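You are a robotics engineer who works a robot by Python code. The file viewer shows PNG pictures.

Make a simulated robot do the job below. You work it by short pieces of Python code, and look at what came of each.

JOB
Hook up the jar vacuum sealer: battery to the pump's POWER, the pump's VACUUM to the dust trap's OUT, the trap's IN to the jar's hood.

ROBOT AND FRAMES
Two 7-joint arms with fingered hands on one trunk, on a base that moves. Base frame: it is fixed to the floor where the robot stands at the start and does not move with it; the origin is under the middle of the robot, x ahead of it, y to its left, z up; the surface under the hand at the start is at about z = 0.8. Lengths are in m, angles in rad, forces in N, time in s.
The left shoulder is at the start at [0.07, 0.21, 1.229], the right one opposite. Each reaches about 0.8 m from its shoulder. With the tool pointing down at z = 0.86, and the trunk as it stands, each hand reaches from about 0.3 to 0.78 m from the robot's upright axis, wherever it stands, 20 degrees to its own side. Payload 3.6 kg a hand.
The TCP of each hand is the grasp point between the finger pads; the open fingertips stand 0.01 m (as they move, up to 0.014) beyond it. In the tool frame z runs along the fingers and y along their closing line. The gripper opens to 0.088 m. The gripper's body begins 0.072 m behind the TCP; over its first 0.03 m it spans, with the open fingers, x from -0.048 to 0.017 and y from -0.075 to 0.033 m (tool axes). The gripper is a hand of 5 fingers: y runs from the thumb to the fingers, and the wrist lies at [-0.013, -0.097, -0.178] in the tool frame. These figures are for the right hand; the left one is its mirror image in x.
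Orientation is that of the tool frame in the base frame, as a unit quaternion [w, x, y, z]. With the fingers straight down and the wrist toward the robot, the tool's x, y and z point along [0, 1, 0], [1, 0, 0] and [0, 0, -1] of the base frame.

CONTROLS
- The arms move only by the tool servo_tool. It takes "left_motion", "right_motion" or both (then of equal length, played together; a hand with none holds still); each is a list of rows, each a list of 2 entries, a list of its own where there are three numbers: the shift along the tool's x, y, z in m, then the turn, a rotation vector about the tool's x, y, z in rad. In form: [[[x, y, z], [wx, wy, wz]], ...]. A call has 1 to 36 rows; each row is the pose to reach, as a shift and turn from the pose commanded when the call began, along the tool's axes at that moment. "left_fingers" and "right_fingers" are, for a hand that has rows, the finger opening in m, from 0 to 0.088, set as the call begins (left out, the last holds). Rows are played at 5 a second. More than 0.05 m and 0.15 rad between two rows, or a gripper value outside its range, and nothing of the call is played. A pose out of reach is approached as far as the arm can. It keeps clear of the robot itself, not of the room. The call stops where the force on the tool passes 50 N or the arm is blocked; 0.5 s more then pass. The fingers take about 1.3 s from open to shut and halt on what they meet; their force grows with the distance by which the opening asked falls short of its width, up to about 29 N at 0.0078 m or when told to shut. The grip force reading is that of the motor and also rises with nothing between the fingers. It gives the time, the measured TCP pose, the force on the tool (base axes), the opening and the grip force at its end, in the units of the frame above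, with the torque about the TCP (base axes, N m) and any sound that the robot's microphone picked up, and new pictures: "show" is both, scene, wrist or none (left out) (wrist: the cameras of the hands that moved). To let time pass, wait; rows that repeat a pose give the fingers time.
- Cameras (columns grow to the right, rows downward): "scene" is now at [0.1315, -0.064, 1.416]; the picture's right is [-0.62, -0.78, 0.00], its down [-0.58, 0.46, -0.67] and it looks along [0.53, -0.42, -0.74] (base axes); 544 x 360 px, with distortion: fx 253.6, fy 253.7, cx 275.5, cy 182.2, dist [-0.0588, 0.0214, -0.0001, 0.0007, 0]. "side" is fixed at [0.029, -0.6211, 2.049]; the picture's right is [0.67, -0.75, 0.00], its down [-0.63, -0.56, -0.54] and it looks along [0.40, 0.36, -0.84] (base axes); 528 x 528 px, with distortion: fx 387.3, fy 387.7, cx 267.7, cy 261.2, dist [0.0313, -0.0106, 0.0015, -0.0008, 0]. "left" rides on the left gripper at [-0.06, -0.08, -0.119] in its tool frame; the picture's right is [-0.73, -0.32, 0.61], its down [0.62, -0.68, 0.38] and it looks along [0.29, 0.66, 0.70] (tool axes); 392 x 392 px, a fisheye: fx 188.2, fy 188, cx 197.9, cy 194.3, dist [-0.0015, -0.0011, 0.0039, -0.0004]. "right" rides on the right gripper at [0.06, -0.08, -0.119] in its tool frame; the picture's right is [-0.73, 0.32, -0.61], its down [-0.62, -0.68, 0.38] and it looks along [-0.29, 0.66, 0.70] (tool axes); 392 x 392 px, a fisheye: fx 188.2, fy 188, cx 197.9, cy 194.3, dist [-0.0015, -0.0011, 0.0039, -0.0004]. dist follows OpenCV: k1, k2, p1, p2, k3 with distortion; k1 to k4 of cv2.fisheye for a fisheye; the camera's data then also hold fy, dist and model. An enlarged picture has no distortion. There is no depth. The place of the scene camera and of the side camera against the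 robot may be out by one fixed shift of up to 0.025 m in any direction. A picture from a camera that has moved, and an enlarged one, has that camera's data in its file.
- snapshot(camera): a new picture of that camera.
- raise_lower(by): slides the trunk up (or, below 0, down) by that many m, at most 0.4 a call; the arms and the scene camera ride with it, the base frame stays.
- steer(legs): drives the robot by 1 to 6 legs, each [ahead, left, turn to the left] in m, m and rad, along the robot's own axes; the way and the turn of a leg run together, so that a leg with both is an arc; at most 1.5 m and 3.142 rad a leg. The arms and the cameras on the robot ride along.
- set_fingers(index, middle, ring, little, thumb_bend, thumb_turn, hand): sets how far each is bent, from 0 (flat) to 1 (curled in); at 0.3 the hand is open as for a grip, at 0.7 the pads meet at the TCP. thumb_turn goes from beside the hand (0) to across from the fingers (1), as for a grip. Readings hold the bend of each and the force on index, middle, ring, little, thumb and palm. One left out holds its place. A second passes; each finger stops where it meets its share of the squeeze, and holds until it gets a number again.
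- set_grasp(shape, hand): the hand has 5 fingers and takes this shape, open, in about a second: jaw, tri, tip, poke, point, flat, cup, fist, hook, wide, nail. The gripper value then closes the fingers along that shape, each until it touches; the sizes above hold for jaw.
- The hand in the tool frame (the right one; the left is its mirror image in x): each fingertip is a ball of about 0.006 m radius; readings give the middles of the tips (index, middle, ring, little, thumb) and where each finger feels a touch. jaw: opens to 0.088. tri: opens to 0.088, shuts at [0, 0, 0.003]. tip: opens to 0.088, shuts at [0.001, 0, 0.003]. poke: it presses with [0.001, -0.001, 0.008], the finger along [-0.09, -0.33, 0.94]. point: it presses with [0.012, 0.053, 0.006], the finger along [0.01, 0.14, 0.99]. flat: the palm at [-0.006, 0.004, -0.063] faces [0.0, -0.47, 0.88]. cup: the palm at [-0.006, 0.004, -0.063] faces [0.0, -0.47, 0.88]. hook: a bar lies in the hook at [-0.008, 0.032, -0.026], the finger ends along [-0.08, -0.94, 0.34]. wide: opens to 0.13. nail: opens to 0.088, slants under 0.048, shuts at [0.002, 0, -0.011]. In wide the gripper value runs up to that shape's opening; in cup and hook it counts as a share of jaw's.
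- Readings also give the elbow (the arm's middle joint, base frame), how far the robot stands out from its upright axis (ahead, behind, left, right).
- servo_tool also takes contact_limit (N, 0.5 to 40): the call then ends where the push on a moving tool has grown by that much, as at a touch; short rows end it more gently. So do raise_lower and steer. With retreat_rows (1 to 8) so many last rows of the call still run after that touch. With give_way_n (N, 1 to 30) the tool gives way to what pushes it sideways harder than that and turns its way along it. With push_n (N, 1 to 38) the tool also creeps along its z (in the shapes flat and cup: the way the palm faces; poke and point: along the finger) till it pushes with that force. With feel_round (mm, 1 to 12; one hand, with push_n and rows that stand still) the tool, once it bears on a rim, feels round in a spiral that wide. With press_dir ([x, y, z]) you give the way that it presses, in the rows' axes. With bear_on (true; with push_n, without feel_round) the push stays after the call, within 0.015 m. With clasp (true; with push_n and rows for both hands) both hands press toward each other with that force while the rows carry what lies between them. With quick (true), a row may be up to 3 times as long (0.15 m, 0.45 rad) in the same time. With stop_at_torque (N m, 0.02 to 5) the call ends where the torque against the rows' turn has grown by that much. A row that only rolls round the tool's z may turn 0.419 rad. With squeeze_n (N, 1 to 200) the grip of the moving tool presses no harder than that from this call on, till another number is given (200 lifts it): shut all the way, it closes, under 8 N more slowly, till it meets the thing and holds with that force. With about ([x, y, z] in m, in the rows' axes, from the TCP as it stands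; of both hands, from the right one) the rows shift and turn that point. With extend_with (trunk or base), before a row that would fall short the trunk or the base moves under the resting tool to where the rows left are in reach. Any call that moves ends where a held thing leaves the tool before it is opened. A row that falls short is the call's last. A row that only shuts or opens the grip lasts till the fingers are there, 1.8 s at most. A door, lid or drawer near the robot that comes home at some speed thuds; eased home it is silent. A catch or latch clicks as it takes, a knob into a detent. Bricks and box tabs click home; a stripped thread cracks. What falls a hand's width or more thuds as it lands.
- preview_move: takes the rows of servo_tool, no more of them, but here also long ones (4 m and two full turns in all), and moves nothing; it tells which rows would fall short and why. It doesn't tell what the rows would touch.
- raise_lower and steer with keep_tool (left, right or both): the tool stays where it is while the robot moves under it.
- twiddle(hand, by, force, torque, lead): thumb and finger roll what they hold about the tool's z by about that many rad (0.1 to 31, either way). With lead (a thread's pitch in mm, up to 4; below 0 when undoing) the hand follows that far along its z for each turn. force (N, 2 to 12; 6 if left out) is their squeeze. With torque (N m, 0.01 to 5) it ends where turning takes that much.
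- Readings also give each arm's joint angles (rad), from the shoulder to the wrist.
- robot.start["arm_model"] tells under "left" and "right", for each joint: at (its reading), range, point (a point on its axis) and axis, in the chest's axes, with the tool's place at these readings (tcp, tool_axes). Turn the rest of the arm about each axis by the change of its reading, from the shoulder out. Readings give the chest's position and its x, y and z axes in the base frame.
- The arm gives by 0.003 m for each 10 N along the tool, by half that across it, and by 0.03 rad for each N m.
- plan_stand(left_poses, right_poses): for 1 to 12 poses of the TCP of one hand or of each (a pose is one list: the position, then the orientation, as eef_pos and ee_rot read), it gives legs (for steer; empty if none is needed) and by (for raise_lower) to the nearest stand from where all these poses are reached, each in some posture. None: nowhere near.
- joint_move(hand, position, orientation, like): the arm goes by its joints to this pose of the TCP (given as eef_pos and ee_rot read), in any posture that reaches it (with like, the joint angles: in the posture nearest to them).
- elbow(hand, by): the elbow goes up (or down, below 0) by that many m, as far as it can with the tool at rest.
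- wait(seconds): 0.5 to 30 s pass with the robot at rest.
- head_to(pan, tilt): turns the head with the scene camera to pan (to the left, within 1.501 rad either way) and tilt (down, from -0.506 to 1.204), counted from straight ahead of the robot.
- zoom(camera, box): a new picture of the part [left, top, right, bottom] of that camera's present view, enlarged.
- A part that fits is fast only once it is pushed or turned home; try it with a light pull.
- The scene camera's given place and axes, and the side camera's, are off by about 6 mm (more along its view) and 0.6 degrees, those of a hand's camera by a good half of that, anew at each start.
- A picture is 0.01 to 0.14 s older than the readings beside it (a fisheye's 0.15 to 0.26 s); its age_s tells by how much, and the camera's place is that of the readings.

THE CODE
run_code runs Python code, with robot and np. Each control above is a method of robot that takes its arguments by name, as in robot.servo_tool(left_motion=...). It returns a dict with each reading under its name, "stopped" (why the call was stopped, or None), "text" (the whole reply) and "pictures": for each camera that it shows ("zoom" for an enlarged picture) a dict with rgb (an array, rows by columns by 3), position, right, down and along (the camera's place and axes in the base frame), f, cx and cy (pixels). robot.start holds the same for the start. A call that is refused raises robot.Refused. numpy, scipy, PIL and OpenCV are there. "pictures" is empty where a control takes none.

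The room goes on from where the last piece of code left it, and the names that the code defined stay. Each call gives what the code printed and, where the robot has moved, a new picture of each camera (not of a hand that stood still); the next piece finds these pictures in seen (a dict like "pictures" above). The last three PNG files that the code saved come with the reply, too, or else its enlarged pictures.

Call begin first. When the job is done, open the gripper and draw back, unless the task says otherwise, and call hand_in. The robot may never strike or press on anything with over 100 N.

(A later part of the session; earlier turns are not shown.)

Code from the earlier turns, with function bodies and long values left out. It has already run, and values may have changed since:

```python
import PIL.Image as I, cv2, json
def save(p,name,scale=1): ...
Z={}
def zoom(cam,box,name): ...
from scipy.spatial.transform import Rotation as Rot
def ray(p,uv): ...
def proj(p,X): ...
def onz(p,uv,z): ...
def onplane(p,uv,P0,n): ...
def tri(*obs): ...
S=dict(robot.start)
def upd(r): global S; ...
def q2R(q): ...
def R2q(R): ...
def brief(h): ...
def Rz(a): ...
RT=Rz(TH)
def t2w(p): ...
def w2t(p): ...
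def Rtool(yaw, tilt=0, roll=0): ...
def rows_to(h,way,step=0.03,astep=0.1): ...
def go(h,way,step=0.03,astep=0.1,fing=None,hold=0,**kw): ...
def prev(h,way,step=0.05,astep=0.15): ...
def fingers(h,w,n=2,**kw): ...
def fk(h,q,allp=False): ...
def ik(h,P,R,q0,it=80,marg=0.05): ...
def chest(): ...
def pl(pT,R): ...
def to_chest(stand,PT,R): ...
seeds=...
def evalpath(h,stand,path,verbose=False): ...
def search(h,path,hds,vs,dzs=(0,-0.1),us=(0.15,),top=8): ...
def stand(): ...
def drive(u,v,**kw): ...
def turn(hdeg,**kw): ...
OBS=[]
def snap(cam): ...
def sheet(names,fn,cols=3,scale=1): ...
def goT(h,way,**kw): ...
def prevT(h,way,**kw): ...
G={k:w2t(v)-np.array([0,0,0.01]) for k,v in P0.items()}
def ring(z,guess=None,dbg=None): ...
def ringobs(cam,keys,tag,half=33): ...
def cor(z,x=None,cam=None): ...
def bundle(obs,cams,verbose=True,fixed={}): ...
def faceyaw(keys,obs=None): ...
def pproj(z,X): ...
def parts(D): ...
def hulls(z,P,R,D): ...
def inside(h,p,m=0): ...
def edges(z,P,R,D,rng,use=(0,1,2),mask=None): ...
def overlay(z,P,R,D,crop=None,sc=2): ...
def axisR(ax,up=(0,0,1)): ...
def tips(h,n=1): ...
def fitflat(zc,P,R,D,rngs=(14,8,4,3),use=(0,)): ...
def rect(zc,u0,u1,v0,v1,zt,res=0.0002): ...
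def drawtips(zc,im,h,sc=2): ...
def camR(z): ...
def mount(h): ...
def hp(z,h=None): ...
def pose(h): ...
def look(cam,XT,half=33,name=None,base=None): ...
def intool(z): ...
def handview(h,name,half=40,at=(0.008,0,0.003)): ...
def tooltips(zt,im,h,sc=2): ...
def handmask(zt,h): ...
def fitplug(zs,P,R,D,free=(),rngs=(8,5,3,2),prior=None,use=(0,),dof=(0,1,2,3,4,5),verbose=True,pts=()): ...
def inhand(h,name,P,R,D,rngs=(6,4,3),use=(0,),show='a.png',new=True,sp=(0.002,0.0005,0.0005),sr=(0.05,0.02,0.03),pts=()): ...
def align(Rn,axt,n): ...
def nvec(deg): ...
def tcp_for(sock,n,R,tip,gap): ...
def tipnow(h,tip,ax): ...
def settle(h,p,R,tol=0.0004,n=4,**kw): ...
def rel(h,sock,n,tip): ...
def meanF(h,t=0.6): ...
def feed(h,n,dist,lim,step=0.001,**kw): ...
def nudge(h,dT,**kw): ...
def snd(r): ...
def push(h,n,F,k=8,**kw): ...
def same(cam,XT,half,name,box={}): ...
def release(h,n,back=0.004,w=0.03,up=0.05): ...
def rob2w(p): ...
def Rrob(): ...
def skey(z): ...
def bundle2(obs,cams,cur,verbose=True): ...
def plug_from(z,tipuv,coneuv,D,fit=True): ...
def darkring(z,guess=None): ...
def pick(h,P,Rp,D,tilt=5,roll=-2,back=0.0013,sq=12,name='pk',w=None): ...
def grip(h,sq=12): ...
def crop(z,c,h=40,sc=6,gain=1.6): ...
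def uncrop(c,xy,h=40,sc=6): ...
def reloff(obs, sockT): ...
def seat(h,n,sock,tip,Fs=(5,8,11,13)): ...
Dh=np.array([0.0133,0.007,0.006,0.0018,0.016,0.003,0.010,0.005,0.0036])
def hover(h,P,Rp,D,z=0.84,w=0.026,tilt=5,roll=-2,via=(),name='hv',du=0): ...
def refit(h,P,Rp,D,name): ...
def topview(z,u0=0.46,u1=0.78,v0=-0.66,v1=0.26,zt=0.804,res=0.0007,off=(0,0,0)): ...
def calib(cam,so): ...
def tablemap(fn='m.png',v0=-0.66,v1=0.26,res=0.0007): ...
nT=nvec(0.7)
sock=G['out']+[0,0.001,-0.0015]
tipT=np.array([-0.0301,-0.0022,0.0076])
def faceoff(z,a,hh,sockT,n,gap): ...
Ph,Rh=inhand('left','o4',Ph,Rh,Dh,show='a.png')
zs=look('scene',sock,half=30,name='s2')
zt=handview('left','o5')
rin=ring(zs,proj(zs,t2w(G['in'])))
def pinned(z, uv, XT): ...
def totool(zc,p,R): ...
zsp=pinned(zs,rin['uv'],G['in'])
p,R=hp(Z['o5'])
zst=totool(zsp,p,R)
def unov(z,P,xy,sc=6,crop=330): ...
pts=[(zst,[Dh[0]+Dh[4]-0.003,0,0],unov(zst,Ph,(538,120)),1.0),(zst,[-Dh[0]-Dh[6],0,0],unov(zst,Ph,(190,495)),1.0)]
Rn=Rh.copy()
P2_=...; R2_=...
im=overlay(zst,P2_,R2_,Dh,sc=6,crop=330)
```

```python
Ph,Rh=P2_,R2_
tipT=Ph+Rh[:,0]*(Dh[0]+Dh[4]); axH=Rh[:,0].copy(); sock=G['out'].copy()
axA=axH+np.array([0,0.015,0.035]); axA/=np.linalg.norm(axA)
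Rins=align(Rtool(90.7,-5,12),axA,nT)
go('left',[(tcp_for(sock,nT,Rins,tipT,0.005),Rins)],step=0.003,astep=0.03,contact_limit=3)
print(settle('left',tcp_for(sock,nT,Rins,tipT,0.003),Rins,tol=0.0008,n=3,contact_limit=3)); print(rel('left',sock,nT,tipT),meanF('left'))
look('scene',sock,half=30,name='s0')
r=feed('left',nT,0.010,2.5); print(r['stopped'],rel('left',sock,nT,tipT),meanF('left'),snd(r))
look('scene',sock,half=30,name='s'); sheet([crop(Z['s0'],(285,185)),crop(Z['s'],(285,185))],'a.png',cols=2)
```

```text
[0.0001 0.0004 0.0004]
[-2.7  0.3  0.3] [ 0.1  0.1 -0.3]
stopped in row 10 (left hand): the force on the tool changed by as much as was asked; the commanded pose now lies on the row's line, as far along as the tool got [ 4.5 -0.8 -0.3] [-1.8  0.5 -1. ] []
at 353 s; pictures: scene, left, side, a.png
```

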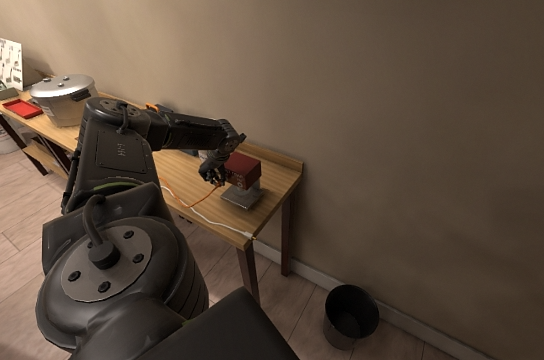

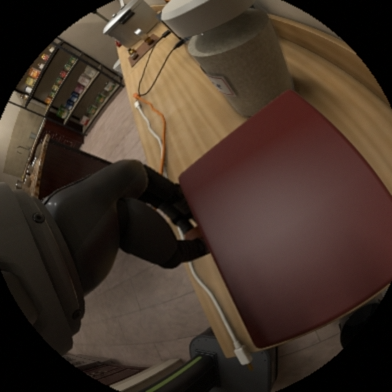

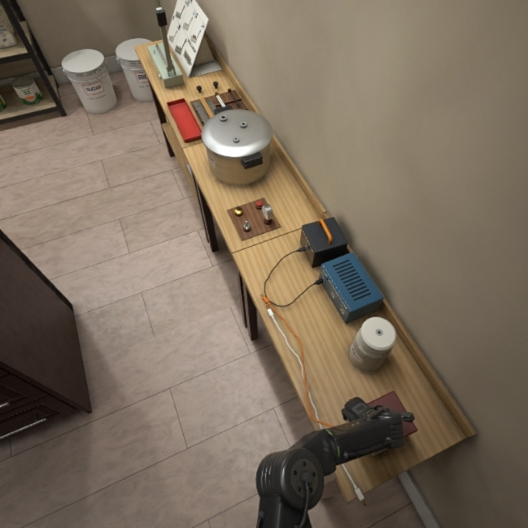

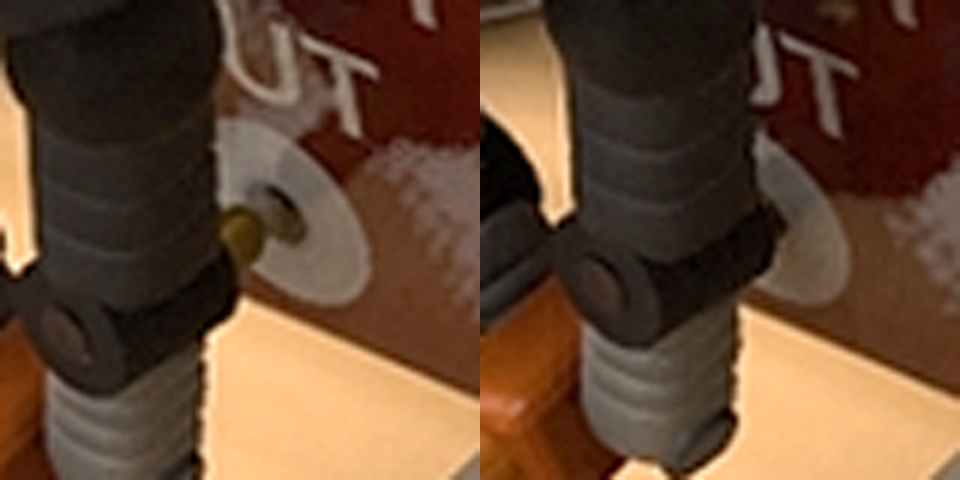

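```python
def sidepic(XT,half=44):
    return look('side',XT,half=half)
ref=sidepic([0.66,-0.49,0.9])
def shift(a,b,box):
    x0,y0,x1,y1=box; A=cv2.cvtColor(np.asarray(a['rgb']).astype(np.uint8),cv2.COLOR_RGB2GRAY)[y0:y1,x0:x1].astype(np.float32); B=cv2.cvtColor(np.asarray(b['rgb']).astype(np.uint8),cv2.COLOR_RGB2GRAY)[y0:y1,x0:x1].astype(np.float32)
    return np.round(cv2.phaseCorrelate(A,B,cv2.createHanningWindow(A.shape[::-1],cv2.CV_32F))[0],1)
seat('left',nT,sock,tipT,Fs=(4,6))
n2=sidepic([0.66,-0.49,0.9]); sheet([ref['rgb'].astype(np.uint8),n2['rgb'].astype(np.uint8)],'a.png'); look('scene',sock,half=30,name='s'); save(Z['s'],'b.png',1.5)
```

```text
4 None [5.4 0.9 0.8] [] [-3.4  0.2 -1.2] [6.9, 6.5, 0.0, 0.0, 12.6, 0.1]
6 None [ 8.9 -0.6  0.2] [] [-3.8 -0.1 -1.3] [7.1, 5.7, 0.1, 0.1, 12.5, 0.0]
at 358 s; pictures: scene, left, side, a.png, b.png
```

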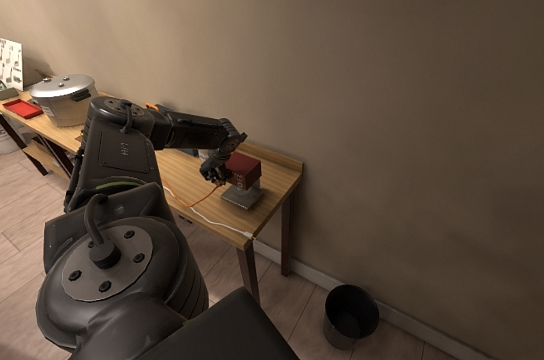

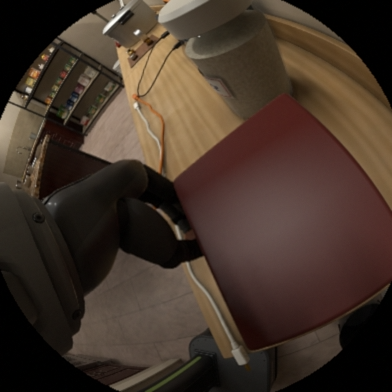

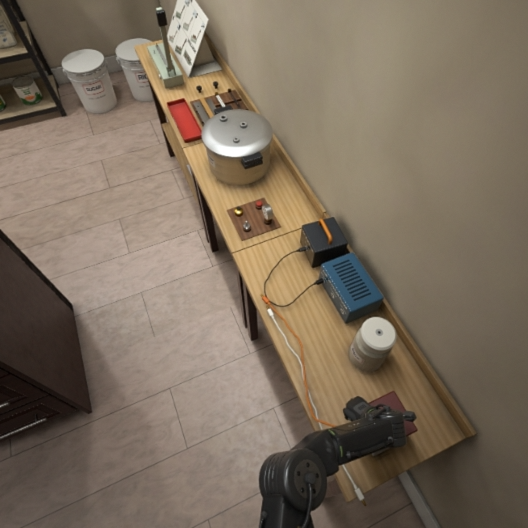

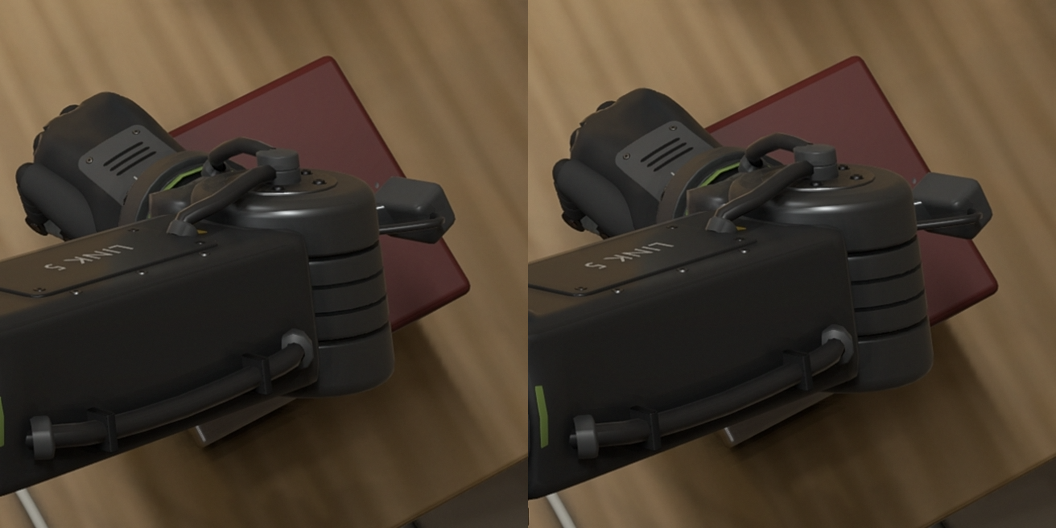

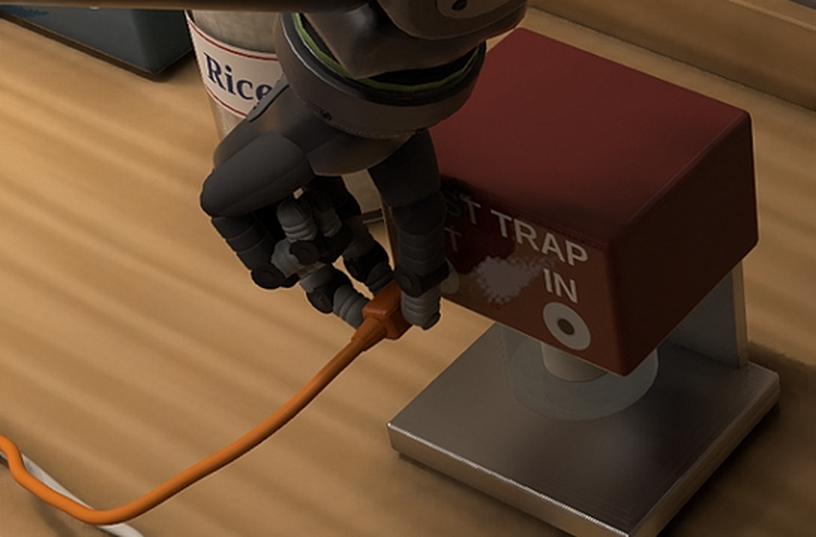

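```python
def seat2(h,n,sock,tip,Fs,ref,XT,box,lim=3):
    for F in Fs:
        r=push(h,n,F,k=10); s=snd(r); sh=shift(ref,sidepic(XT),box); print(F,r['stopped'],rel(h,sock,n,tip),s,meanF(h),S[h+'_finger forces'],S[h+'_moment'],'shift',sh)
        if any('snap' in x or 'click' in x for x in s): return True
        if np.abs(sh).max()>lim: return False
    return False
ok=seat2('left',nT,sock,tipT,(8,10,12,13.5),ref,[0.66,-0.49,0.9],(270,20,400,120)); print(ok)
look('scene',sock,half=30,name='s'); save(Z['s'],'b.png',1.5); print([l for l in S['text'].split('\n') if 'touch' in l])
```

```text
8 None [10.1  1.  -0.7] [] [-6.6  0.3 -0.7] [6.4, 6.3, 0.0, 0.1, 12.7, 0.0] [0.02, 0.01, -0.05] shift [ 0.6 -0.1]
10 None [12.9  0.1  1.2] [] [-8.3  0.2  0. ] [6.9, 6.7, 0.0, 0.0, 13.6, 0.0] [0.03, 0.03, -0.01] shift [ 4.4 -1.8]
False
['left_touch: [[-0.0075, 0.0032, 0.0024], [0.0068, 0.0045, 0.0028], -, -, [0.0002, -0.0097, 0.0022]]']
at 364 s; pictures: scene, left, side, b.png
```

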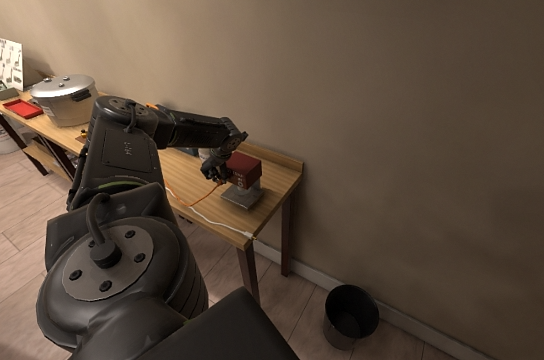

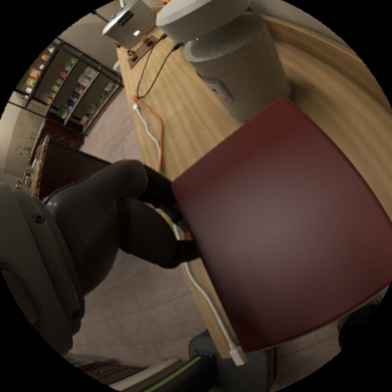

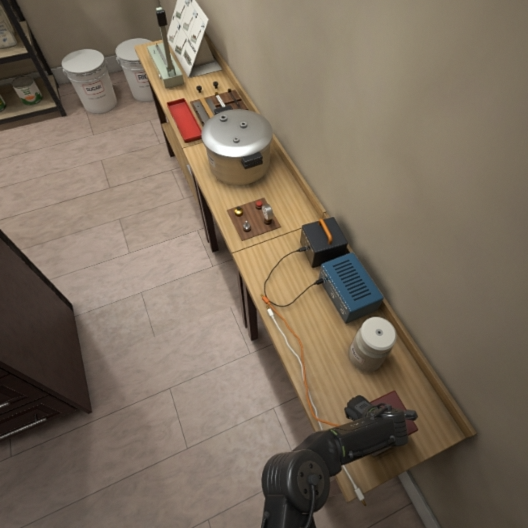

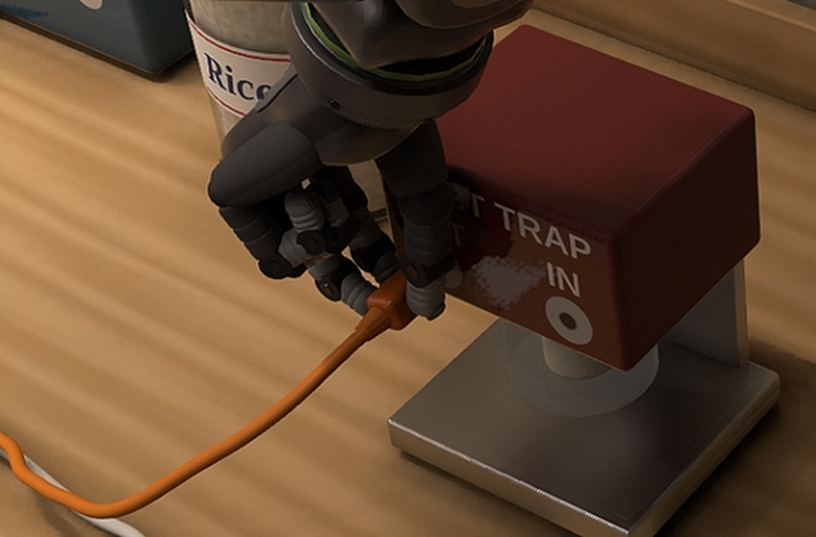

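```python
XT_=[0.66,-0.49,0.9]; BOX=(270,20,400,120)
nudge('left',-0.006*w2t(nT)); print(rel('left',sock,nT,tipT),meanF('left'),shift(ref,sidepic(XT_),BOX))
for i in range(3):
    nudge('left',[0,0,-0.002]); F=meanF('left'); print(rel('left',sock,nT,tipT),F,S['left_moment'],shift(ref,sidepic(XT_),BOX))
    if F[2]>3.3: break
look('scene',sock,half=30,name='s'); save(Z['s'],'b.png',1.5)
```

```text
[10.9 -0.5 -0.2] [-1.  -0.2 -0.3] [ 1.2 -0.5]
[10.8 -1.3 -0.9] [ 0.4 -0.1  2.2] [-0.03, -0.02, -0.04] [ 1.2 -0.5]
[10.1  0.2 -2.4] [0.8 0.3 4.8] [0.0, 0.0, 0.02] [ 1.2 -0.4]
at 367 s; pictures: scene, side, b.png
```

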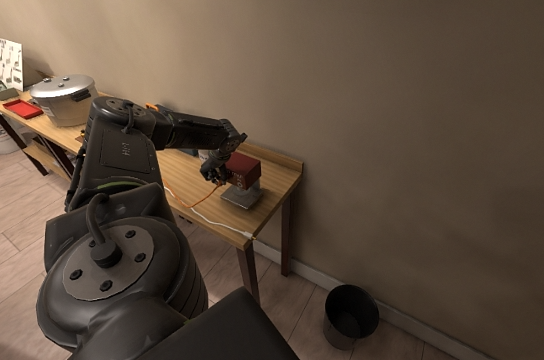

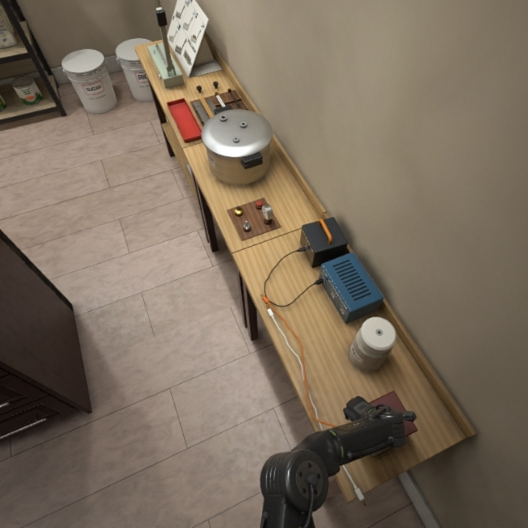

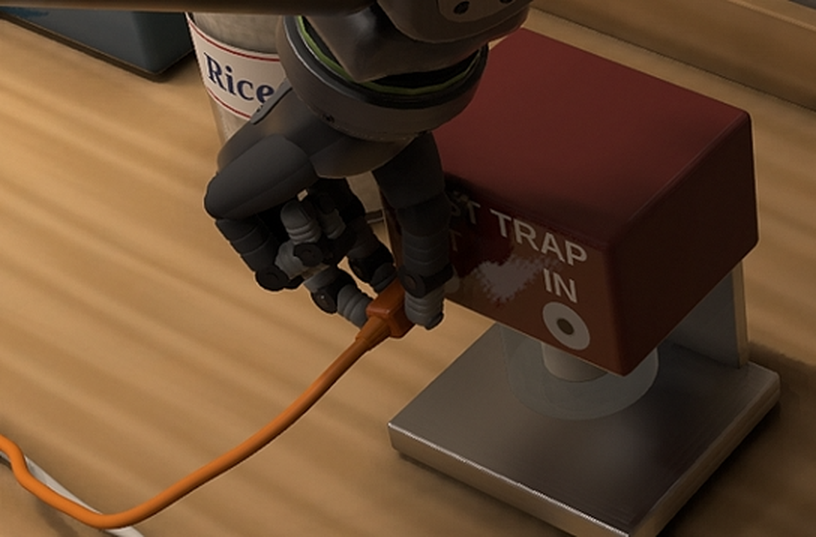

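```python
fingers('left',0.0,n=3,squeeze_n=15)
ref2=sidepic(XT_)
ok=seat2('left',nT,sock,tipT,(7,10,12,13.5),ref2,XT_,BOX); print(ok)
look('scene',sock,half=30,name='s'); save(Z['s'],'b.png',1.5); print([l for l in S['text'].split('\n') if 'touch' in l])
```

```text
7 None [11.5  0.7 -2. ] [] [-7.  -0.5  3.5] [8.2, 6.9, 0.0, 0.0, 17.1, 0.0] [0.01, 0.0, 0.0] shift [ 0.6 -0. ]
10 None [11.5 -0.2 -1.2] [] [-9.7 -0.8  3.4] [8.2, 6.7, 0.1, 0.1, 17.2, 0.0] [0.0, -0.03, -0.03] shift [ 0.5 -0.2]
12 None [14.2  0.3 -2.4] [] [-11.1  -0.5   3.4] [8.1, 7.3, 0.0, 0.1, 16.9, 0.0] [-0.03, -0.02, -0.08] shift [ 2.5 -0.9]
13.5 None [16.5  2.1 -2.3] [] [-12.2   1.2   3.7] [8.1, 9.0, 0.0, 0.1, 16.9, 0.0] [0.0, 0.0, -0.11] shift [ 7.4 -2.2]
False
['left_touch: [[-0.0064, 0.0035, 0.0031], [0.0096, 0.0058, 0.0034], -, -, [0.0006, -0.0092, 0.0028]]']
at 379 s; pictures: scene, left, side, b.png
```

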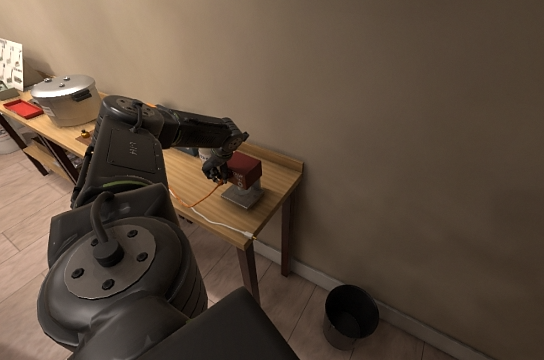

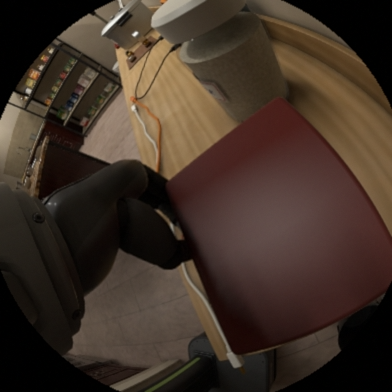

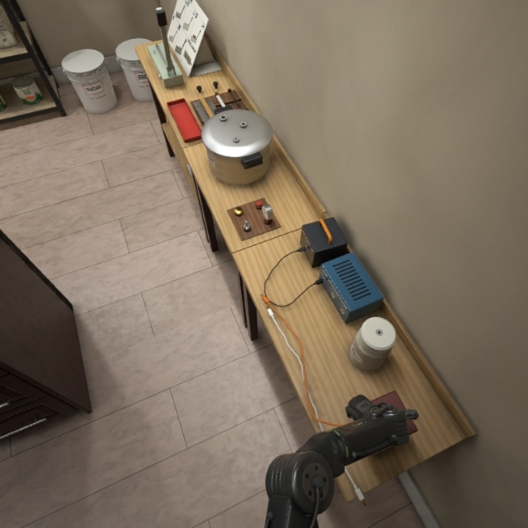

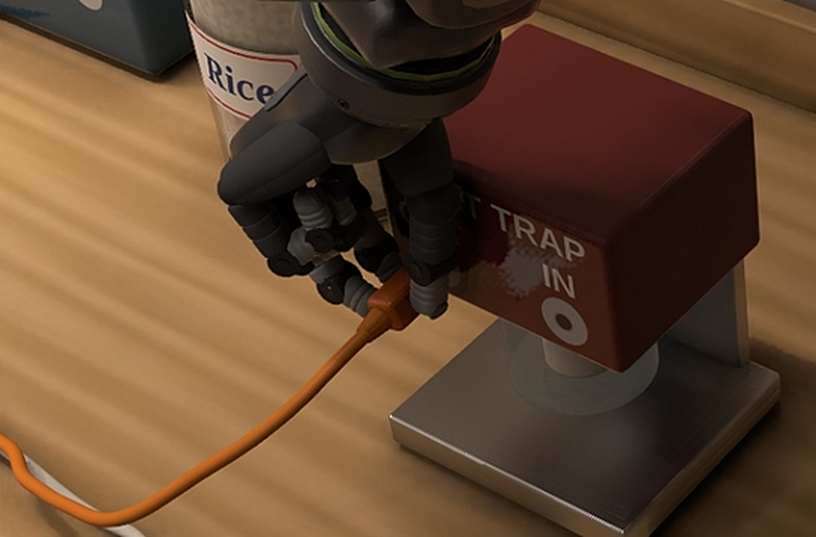

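```python
nudge('left',-0.008*w2t(nT)+[0,0,0.002]); print(rel('left',sock,nT,tipT),meanF('left'),shift(ref,sidepic(XT_),BOX))
F=meanF('left')
nudge('left',[float(np.clip(F[0]*0.0008,-0.003,0.003)),0,float(np.clip(F[2]*0.0007,-0.002,0.002))]); print(rel('left',sock,nT,tipT),meanF('left'),shift(ref,sidepic(XT_),BOX))
fingers('left',0.03,n=6); print(meanF('left'))
p,R=pose('left'); r=go('left',[(p-nT*0.005-R[:,2]*0.02,R),(p-nT*0.03-R[:,2]*0.05,R)],step=0.006,contact_limit=4); brief('left')
goT('left',[([0.55,-0.40,0.97],Rtool(35,-10,5))],step=0.02); upd(robot.wait(seconds=0.6))
ims=ringobs('left',['in'],'N1'); OBS_in1=OBS.pop() if OBS[-1][1] is Z['N1in'] else None
zc=cor(look('left',G['out']-[0.015,0,0],half=33,name='c3')); I.fromarray(overlay(zc,t2w(G['out'])-nT*0.0133,axisR(nT)@Rot.from_euler('x',np.radians(-12)).as_matrix(),Dh)).save('a.png')
print(w2t(onplane(cor(Z['N1in']),OBS_in1[3],t2w(G['in']),nT)))
look('side',sock,half=44,name='d'); save(Z['d'],'b.png')
```

```text
[14.6  0.8 -0.8] [0.6 2.4 1.5] [ 7.6 -2.7]
[14.9  0.8 -0.8] [0.2 1.5 0.8] [ 7.7 -2.5]
[ 0.3 -0.1 -0.3]
left T [ 0.5819 -0.4422  0.9543] F [0.6, 0.4, 0.8] M [0.0, -0.03, -0.01] w 0.0307 g 0.0 stop None
left T [ 0.5499 -0.399   0.9682] F [0.7, -0.3, 0.3] M [-0.02, 0.03, 0.0] w 0.0307 g 0.1 stop None
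N1 in [133.6 215.7] 0.0061 | 
[ 0.6287 -0.5126  0.9045]
at 392 s; pictures: scene, left, side, a.png, b.png
```

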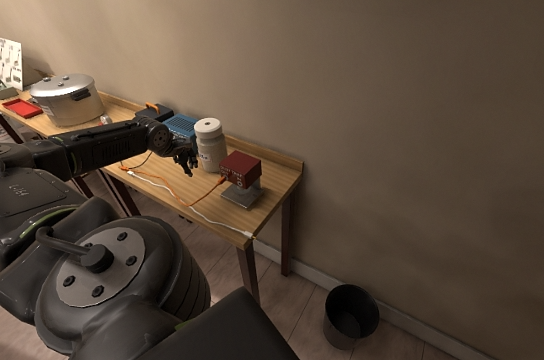

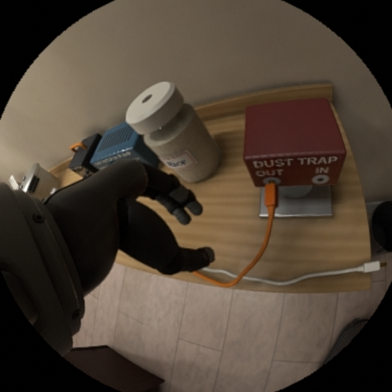

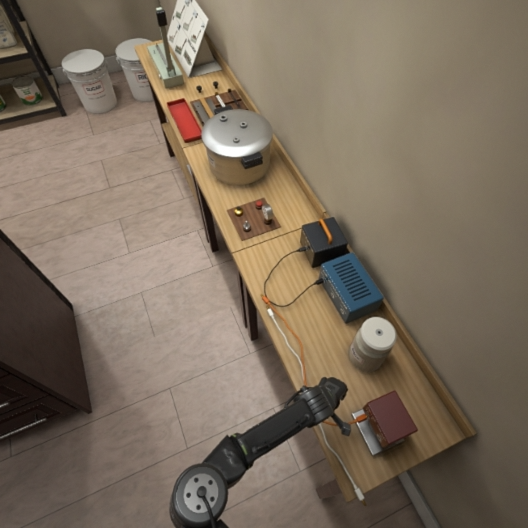

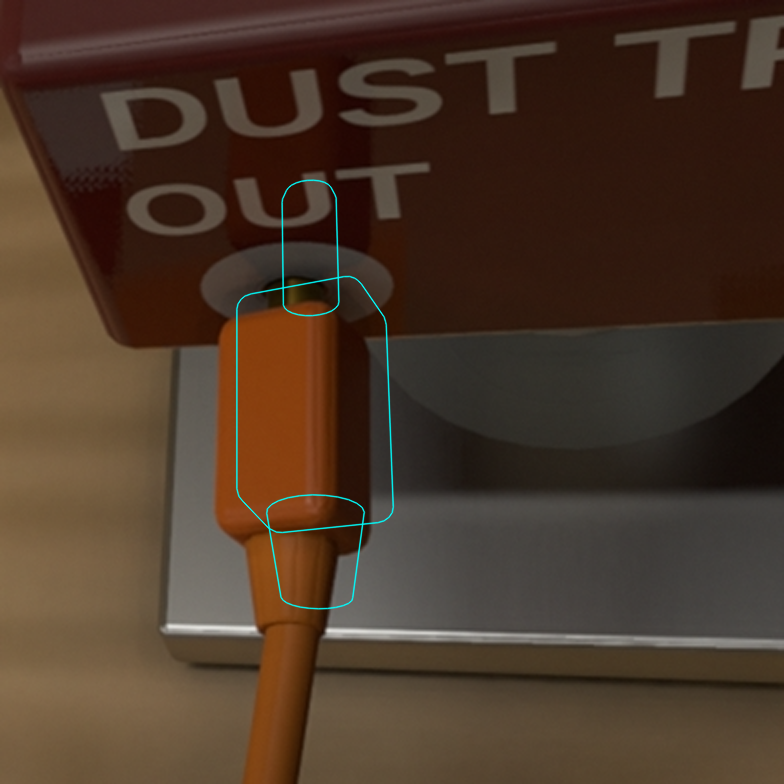

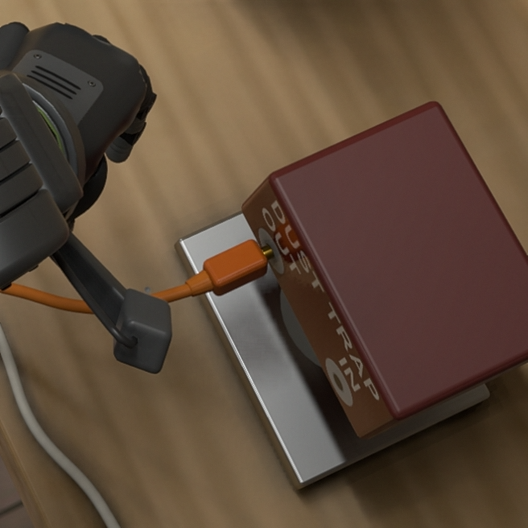

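```python
def Rfinger(az,el,roll,fing=np.array([-0.09,-0.33,0.94]),h='right'):
    # finger comes from azimuth az (0: from -v, 90: from -u, 180: from +v), elevation el; roll 0: back of hand (+y) up
    a,e=np.radians(az),np.radians(el); d=-np.array([-np.sin(a)*np.cos(e),-np.cos(a)*np.cos(e),np.sin(e)])
    f=fing*([1,1,1] if h=='right' else [-1,1,1]); f=f/np.linalg.norm(f); y=np.array([0,1,0.])-f*f[1]; y/=np.linalg.norm(y)
    up=np.array([0,0,1.])-d*d[2]; up/=np.linalg.norm(up); up=Rot.from_rotvec(d*np.radians(roll)).apply(up)
    return RT@np.c_[d,up,np.cross(d,up)]@np.c_[f,y,np.cross(f,y)].T
def best_ik(h,st,PT,R,extra=()):
    best=(-1,None)
    for s in seeds[h][:2]+list(extra):
        P,Rc=to_chest(st,PT,R); q,e,mg=ik(h,P,Rc,s,it=40)
        if e<1e-3 and mg>best[0]: best=(mg,q)
    return best
def skel(h,st,q):
    u,v,hd,dz=st; Rb=Rz(np.radians(hd)); P,R,pts,_=fk(h,q,True); o=np.array([u,v,1.229+dz])
    return np.array([o+Rb@x for x in (pts[1],pts[3],pts[5],P)])
for az,el,ro in [(20,30,0),(45,30,0),(45,40,0),(20,35,-40),(45,35,-40),(45,35,40)]:
    R=Rfinger(az,el,ro); Rt=RT.T@R; tcp=np.array([0.63,-0.532,0.82]); print((az,el,ro),'wrist',tcp+Rt@[-0.013,-0.097,-0.178],'cam',tcp+Rt@[0.06,-0.08,-0.119],'little',tcp+Rt@[-0.048,0.0,-0.06],'thumb',tcp+Rt@[0,-0.046,-0.05])
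res=[]
for st in [(u,v,hd,dz) for u in(0.14,0.2) for v in(-0.85,-0.95,-1.05) for hd in(-15,0,15) for dz in (0.03,-0.05)]:
    ml=min(best_ik('left',st,[0.615,vv,0.905],Rtool(90,-8,12))[0] for vv in(-0.455,-0.515))
    if ml<0.06: continue
    for par in [(20,40,0),(45,40,0),(30,35,40),(30,35,80),(30,35,-40)]:
        mr,q=best_ik('right',st,[0.63,-0.532,0.82],Rfinger(*par))
        if mr>0: res.append((round(min(ml,mr),2),round(ml,2),round(mr,2),st,par,np.round(q,2)))
res.sort(key=lambda x:-x[0])
for x in res[:14]: print(x)
```

```text
(20, 30, 0) wrist [ 0.5928 -0.7217  0.7575] cam [ 0.5377 -0.6441  0.7645] little [ 0.6617 -0.6012  0.8303] thumb [ 0.6148 -0.5876  0.7841]
(45, 30, 0) wrist [ 0.5161 -0.6882  0.7575] cam [ 0.499  -0.5946  0.7645] little [ 0.6295 -0.6081  0.8303] thumb [ 0.5927 -0.576   0.7841]
(45, 40, 0) wrist [ 0.5105 -0.6938  0.7916] cam [ 0.4936 -0.5999  0.7892] little [ 0.6314 -0.6063  0.8395] thumb [ 0.5889 -0.5798  0.7946]
(20, 35, -40) wrist [ 0.6856 -0.7274  0.8188] cam [ 0.6165 -0.6797  0.7735] little [ 0.6689 -0.5791  0.8666] thumb [ 0.6523 -0.5939  0.8032]
(45, 35, -40) wrist [ 0.5978 -0.7326  0.8188] cam [ 0.5553 -0.6602  0.7735] little [ 0.6454 -0.5911  0.8666] thumb [ 0.624  -0.5976  0.8032]
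(45, 35, 40) wrist [ 0.4462 -0.6122  0.7873] cam [ 0.4747 -0.529   0.8245] little [ 0.601  -0.6025  0.8103] thumb [ 0.5671 -0.5456  0.7982]
at 392 s; pictures: none, as the robot has not moved
```

```python
def Rkey(tilt,roll):
    # plug axis along +u; hand leaned back by tilt, then rolled about the plug axis
    return Rot.from_rotvec(t2w([1,0,0])*np.radians(roll)).as_matrix()@Rtool(-90,tilt,0)
print(RT.T@Rkey(15,78), w2t(Rkey(15,78)@[-0.013,-0.097,-0.178]),w2t(Rkey(15,78)@[0.06,-0.08,-0.119]))
res=[]
for st in [(u,v,hd,dz) for u in(0.06,0.13) for v in(-0.3,-0.4,-0.5) for hd in(-15,0,15,30) for dz in (0.0,)]:
    ml,ql=max([best_ik('left',st,[0.65,-0.475,0.955],Rtool(y,0,0)) for y in(-60,)],key=lambda x:x[0])
    if ml<0.06: continue
    for par in [(15,78),(25,78)]:
        rr=[best_ik('right',st,[0.612,vv,0.905],Rkey(*par),extra=[[0.5,1.2,-1.0,1.5,1.8,-0.9,1.0]]) for vv in(-0.455,-0.515)]; mr=min(x[0] for x in rr)
        if mr>0: res.append((round(min(ml,mr),2),round(ml,2),round(mr,2),st,par,np.round(rr[0][1],2),np.round(ql,2)))
res.sort(key=lambda x:-x[0])
for x in res[:12]: print(x)
```

```text
[[ 0.9659  0.      0.2588]
 [-0.2532 -0.2079  0.9448]
 [ 0.0538 -0.9781 -0.2008]] [-0.0586 -0.1447  0.1299] [ 0.0272 -0.111   0.1054]
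(0.52, 0.57, 0.52, (0.06, -0.4, 0, 0.0), (15, 78), array([ 0.82,  0.68, -1.1 ,  1.57,  1.42, -0.9 ,  2.42]), array([ 1.58,  0.16, -1.94,  1.2 ,  1.77, -0.6 , -0.07]))
(0.52, 0.63, 0.52, (0.13, -0.3, -15, 0.0), (25, 78), array([ 0.75,  0.69, -1.1 ,  1.73,  1.32, -0.89,  2.46]), array([ 1.49,  0.39, -1.77,  1.6 ,  1.12, -0.78,  0.64]))
(0.47, 0.56, 0.47, (0.06, -0.3, -15, 0.0), (25, 78), array([ 0.88,  0.51, -1.12,  1.39,  1.44, -0.92,  2.29]), array([ 1.63,  0.27, -2.01,  1.28,  1.57, -0.56,  0.3 ]))
(0.43, 0.66, 0.43, (0.13, -0.4, -15, 0.0), (15, 78), array([ 0.82,  0.45, -1.18,  1.63,  1.29, -0.98,  2.46]), array([ 1.59,  0.68, -1.91,  1.85,  1.13, -0.68,  0.6 ]))
(0.42, 0.42, 0.47, (0.06, -0.4, -15, 0.0), (25, 78), array([ 0.83,  0.31, -1.11,  1.41,  1.18, -0.94,  2.52]), array([ 1.74,  0.54, -2.15,  1.54,  1.58, -0.46,  0.25]))
(0.41, 0.42, 0.41, (0.06, -0.4, -15, 0.0), (15, 78), array([ 0.94,  0.29, -1.19,  1.26,  1.45, -0.98,  2.25]), array([ 1.74,  0.54, -2.15,  1.54,  1.58, -0.46,  0.25]))
(0.4, 0.63, 0.4, (0.13, -0.3, -15, 0.0), (15, 78), array([ 0.85,  0.66, -1.17,  1.6 ,  1.55, -0.97,  2.2 ]), array([ 1.49,  0.39, -1.77,  1.6 ,  1.12, -0.78,  0.64]))
(0.4, 0.4, 0.58, (0.13, -0.3, 0, 0.0), (15, 78), array([ 0.66,  1.05, -1.06,  1.83,  1.59, -0.8 ,  2.27]), array([ 1.49, -0.  , -1.78,  1.28,  1.33, -0.73,  0.37]))
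(0.4, 0.4, 0.41, (0.13, -0.3, 0, 0.0), (25, 78), array([ 0.57,  1.08, -1.01,  1.94,  1.33, -0.69,  2.59]), array([ 1.49, -0.  , -1.78,  1.28,  1.33, -0.73,  0.37]))
(0.4, 0.52, 0.4, (0.13, -0.4, 0, 0.0), (15, 78), array([ 0.66,  0.8 , -1.05,  1.87,  1.25, -0.88,  2.6 ]), array([ 1.69,  0.25, -2.04,  1.57,  1.43, -0.52,  0.41]))
(0.36, 0.36, 0.37, (0.13, -0.5, -15, 0.0), (15, 78), array([ 0.76,  0.19, -1.16,  1.55,  1.06, -1.04,  2.61]), array([ 1.82,  0.93, -2.2 ,  1.98,  1.25, -0.5 ,  0.43]))
(0.33, 0.66, 0.33, (0.13, -0.4, -15, 0.0), (25, 78), array([ 0.66,  0.43, -1.04,  1.74,  1.01, -1.01,  2.67]), array([ 1.59,  0.68, -1.91,  1.85,  1.13, -0.68,  0.6 ]))
at 392 s; pictures: none, as the robot has not moved
```

```python
way=[(t2w([0.54,-0.42,1.10]),Rtool(0,0,0)),(rob2w([0.38,0.50,1.13]),Rrob())]
prev('left',way); go('left',way); brief('left'); print(S['left_joint angles'])
drive(0.08,-0.38); turn(0); upd(robot.raise_lower(by=-0.03)); upd(robot.head_to(pan=-0.15,tilt=0.9)); print(stand()); brief('left'); brief('right')
Rk=Rkey(18,78)
for h,PT_,R_ in(('right',[0.55,-0.55,0.96],Rk),('right',[0.612,-0.455,0.905],Rk),('left',[0.65,-0.475,1.04],Rtool(-60)),('left',[0.65,-0.475,0.955],Rtool(-60))):
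    print(h,best_ik(h,stand(),PT_,R_,extra=[[0.8,0.7,-1.1,1.5,1.4,-0.9,2.4],[1.5,0.3,-1.9,1.3,1.5,-0.6,0.3]]))
```

```text
every row is in reach
left fingertips at the last pose, as now bent (base frame): [[0.277, -0.837, 1.126], [0.288, -0.826, 1.127], [0.278, -0.798, 1.177], [0.284, -0.79, 1.182], [0.252, -0.802, 1.128]]
left T [ 0.5874 -0.6296  1.1302] F [-0.1, -0.3, 0.6] M [0.03, -0.01, -0.02] w 0.0307 g 0.1 stop None
[1.627, 1.913, -1.459, 2.021, 1.545, -1.087, 0.127]
stand (np.float64(0.0808), np.float64(-0.3714), np.float64(-20.03), 0.033) None
stand (np.float64(0.0809), np.float64(-0.3712), np.float64(-0.04), 0.033) None
(np.float64(0.0809), np.float64(-0.3712), np.float64(-0.04), 0.003)
left T [0.4598 0.1238 1.1007] F [0.6, 0.4, 0.3] M [0.02, 0.01, 0.0] w 0.0307 g 0.0 stop None
right T [ 0.4382 -0.8296  1.0983] F [0.0, -0.1, 0.3] M [0.0, 0.0, -0.01] w 0.0298 g 0.0 stop None
right (0.5301304106856, array([ 1.3031,  1.2477, -1.7406,  1.9831,  1.801 , -0.5916,  2.322 ]))
right (0.5232967679023832, array([ 0.7225,  0.7823, -1.0434,  1.6943,  1.3634, -0.8651,  2.4787]))
left (0.5407246571204224, array([ 1.7704,  0.1393, -1.93  ,  1.3033,  1.8168, -0.6698,  0.0683]))
left (0.5600058352438437, array([ 1.4107,  0.1586, -1.659 ,  1.2426,  1.4115, -0.7711,  0.0759]))
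at 403 s; pictures: scene, right, left, side
```

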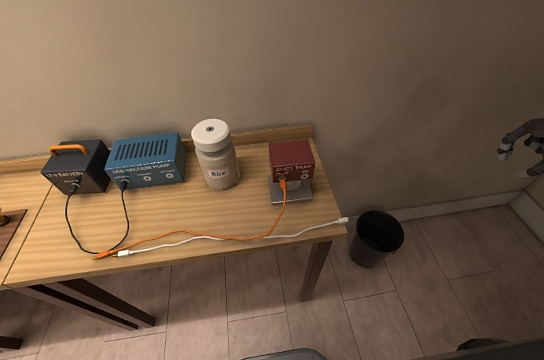

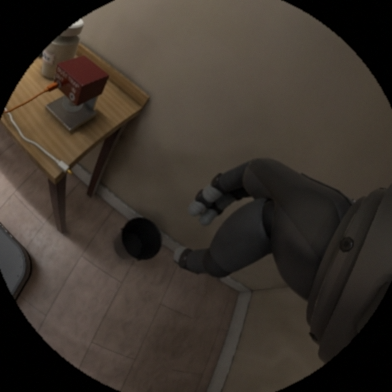

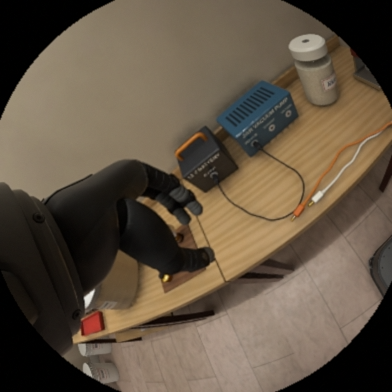

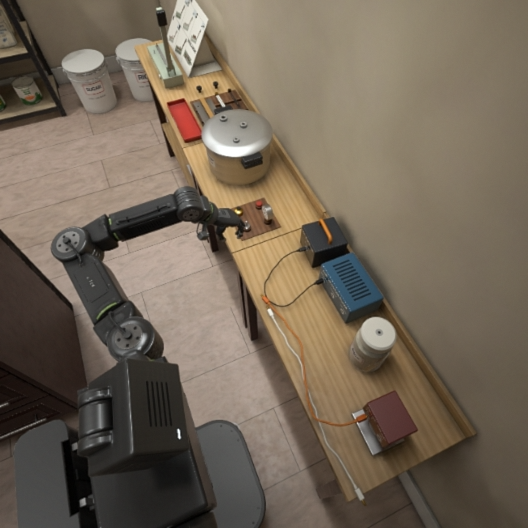

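```python
way=[([0.47,-0.68,1.05],Rkey(10,40)),([0.53,-0.58,0.96],Rk)]
r=prevT('right',way)
if 'every row' in r['text']:
    goT('right',way,step=0.02,astep=0.1); print(S['right_joint angles'],S['right_elbow'])
upd(robot.wait(seconds=0.6))
look('scene',G['out'],half=30,name='s'); look('right',G['out'],half=40,name='r'); sheet(['s','r'],'a.png')
```

```text
right hand would fall short: row 3, 4, 5, 6, 7, 8, 9, 10, 11, 12, 13, 14, 15, 16, 17 (row 3: joint 2, 7 at its end (1 is at the shoulder); short by 0.015 m and 0.157 rad; another posture of the arm reaches the last pose; with extend_with the robot looks for a place from which the rows are in reach)
right fingertips at the last pose, as now bent (base frame): [[0.241, -0.756, 0.939], [0.23, -0.747, 0.938], [0.188, -0.768, 0.974], [0.178, -0.765, 0.975], [0.238, -0.745, 0.981]]
at 403 s; pictures: scene, side, a.png
```

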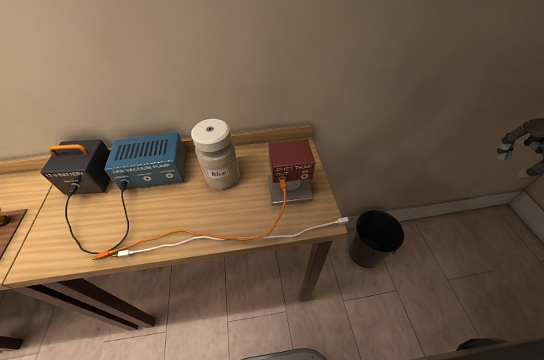

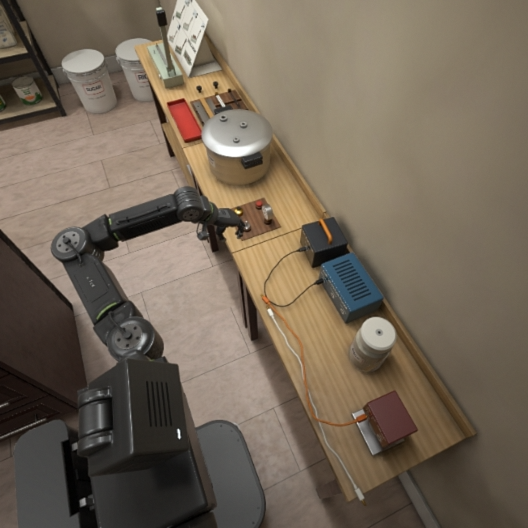

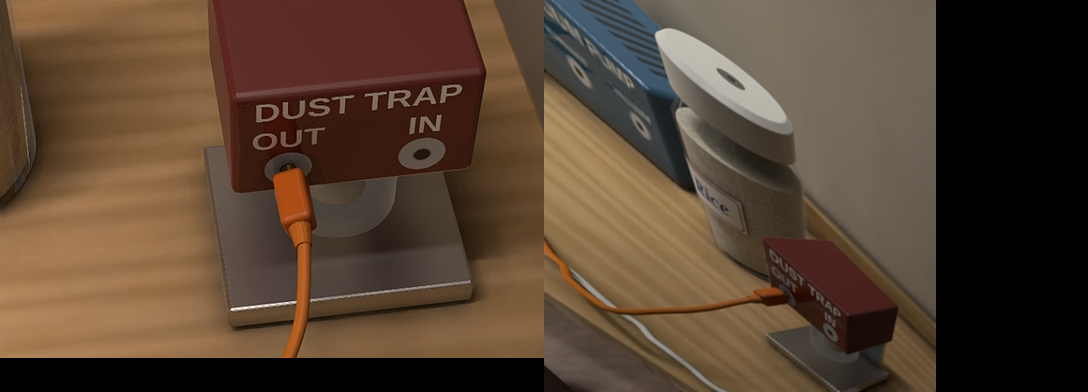

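```python
m,q=best_ik('right',stand(),[0.48,-0.63,1.08],Rk,extra=[[1.3,1.25,-1.74,1.98,1.8,-0.6,2.3],[0.8,1.2,-1.1,1.9,1.5,-0.7,2.4]]); print(m,q)
r=upd(robot.joint_move(hand='right',position=t2w([0.48,-0.63,1.08]).tolist(),orientation=R2q(Rk),like=[1.0,1.3,-1.4,2.1,1.6,-0.65,2.4])); brief('right'); print(S['right_joint angles'],w2t(S['right_elbow']))
way=[([0.55,-0.56,0.95],Rk)]
r=prevT('right',way+[([0.59,-0.50,0.91],Rk),([0.612,-0.455,0.905],Rk)])
if 'every row' in r['text']:
    goT('right',way,step=0.02,astep=0.1); print(S['right_joint angles'],w2t(S['right_elbow']))
upd(robot.wait(seconds=0.6))
look('scene',G['out'],half=30,name='s'); look('right',G['out'],half=40,name='r'); sheet(['s','r'],'a.png')
```

```text
0.310525788157737 [ 1.3758  1.6864 -1.4762  2.2027  2.0696 -0.9437  2.1725]
right T [ 0.4819 -0.6287  1.0811] F [0.5, 0.6, 0.1] M [-0.04, 0.03, -0.01] w 0.0299 g 0.1 stop None
[0.948, 1.7, -1.059, 2.194, 2.126, -0.911, 2.142] [ 0.1482 -0.8861  1.247 ]
every row is in reach
right fingertips at the last pose, as now bent (base frame): [[0.366, -0.678, 0.882], [0.355, -0.668, 0.881], [0.313, -0.69, 0.917], [0.303, -0.687, 0.919], [0.363, -0.666, 0.924]]
right T [ 0.5486 -0.5609  0.9481] F [-0.4, -0.5, -0.3] M [0.04, 0.01, 0.0] w 0.0299 g 0.0 stop None
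[0.805, 1.251, -1.173, 1.955, 1.723, -0.742, 2.285] [ 0.2476 -0.8636  1.1517]
at 409 s; pictures: scene, right, side, a.png
```

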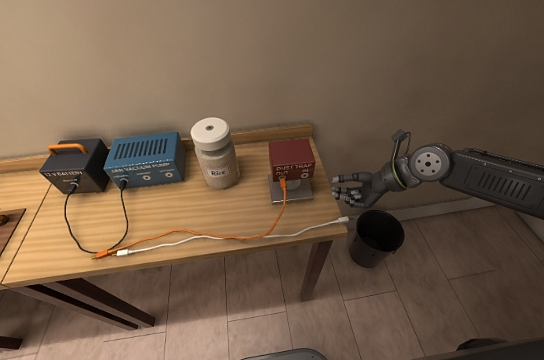

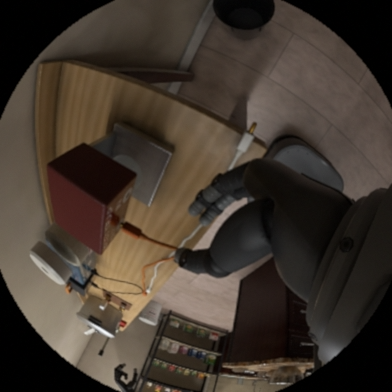

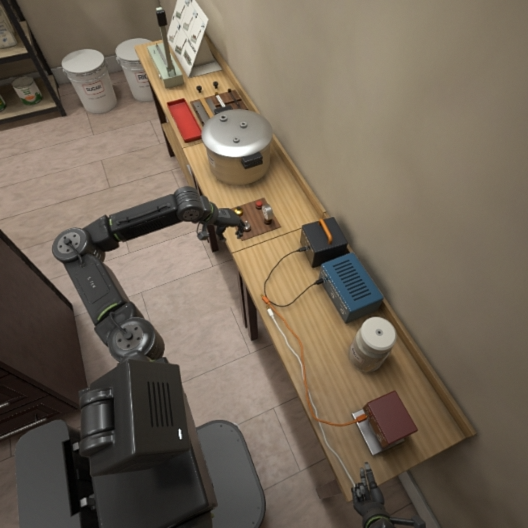

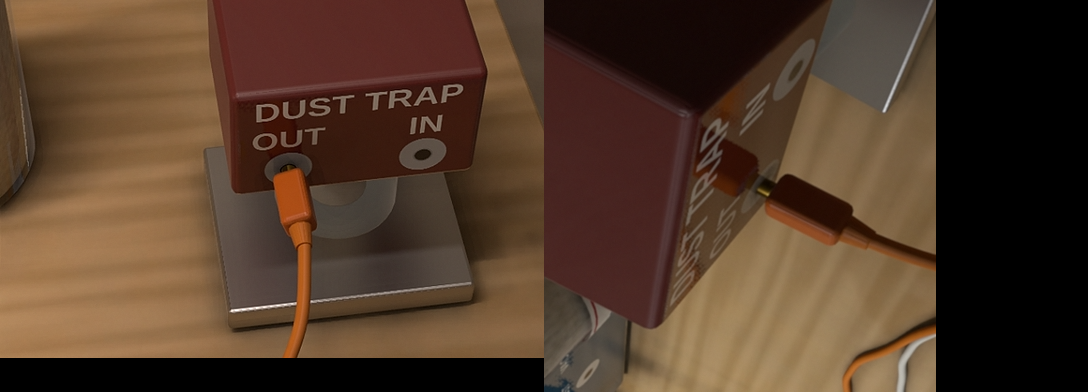

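```python
zr=cor(Z['r']); zl=cor(Z['c3'])
ri=ring(Z['r'],(252,68)); Xin,e=tri((zr,ri['uv']),(cor(Z['N1in']),OBS_in1[3])); print('in',w2t(Xin),e)
P0_=t2w([0.632-0.005-0.0133,-0.4535,0.9035]); R0_=axisR(nvec(-1.5))@Rot.from_euler('x',np.radians(-12)).as_matrix()
Ps,Rs,_=fitplug([zr,zl],P0_,R0_,Dh,rngs=(14,10,6,4,3),prior=lambda p,r:Rot.from_matrix(R0_.T@r).as_rotvec()/np.array([0.15,0.05,0.05]))
print(w2t(Ps),RT.T@Rs)
sheet([np.clip(overlay(z,Ps,Rs,Dh,crop=300)*1.4,0,255).astype(np.uint8) for z in(zr,zl)],'a.png')
zd=cor(look('side',G['out'],half=44,name='d'))
a=w2t(onz(zd,(271,175),0.951));b=w2t(onz(zd,(396,417),0.951));c=w2t(onz(zd,(437,101),0.951)); print(a,b,c,np.degrees(np.arctan2(-(a-b)[0],(a-b)[1])))
```

```text
in [ 0.6297 -0.513   0.9025] [0.0001, 0.0001]
n [45, 71] med res 0.22
[ 0.6123 -0.4525  0.9014] [[ 0.9999  0.0102 -0.0107]
 [-0.008   0.9818  0.1899]
 [ 0.0125 -0.1898  0.9817]]
[ 0.6327 -0.429   0.951 ] [ 0.6298 -0.5356  0.951 ] [ 0.7191 -0.4308  0.951 ] -1.5500525537607126
at 409 s; pictures: a.png
```

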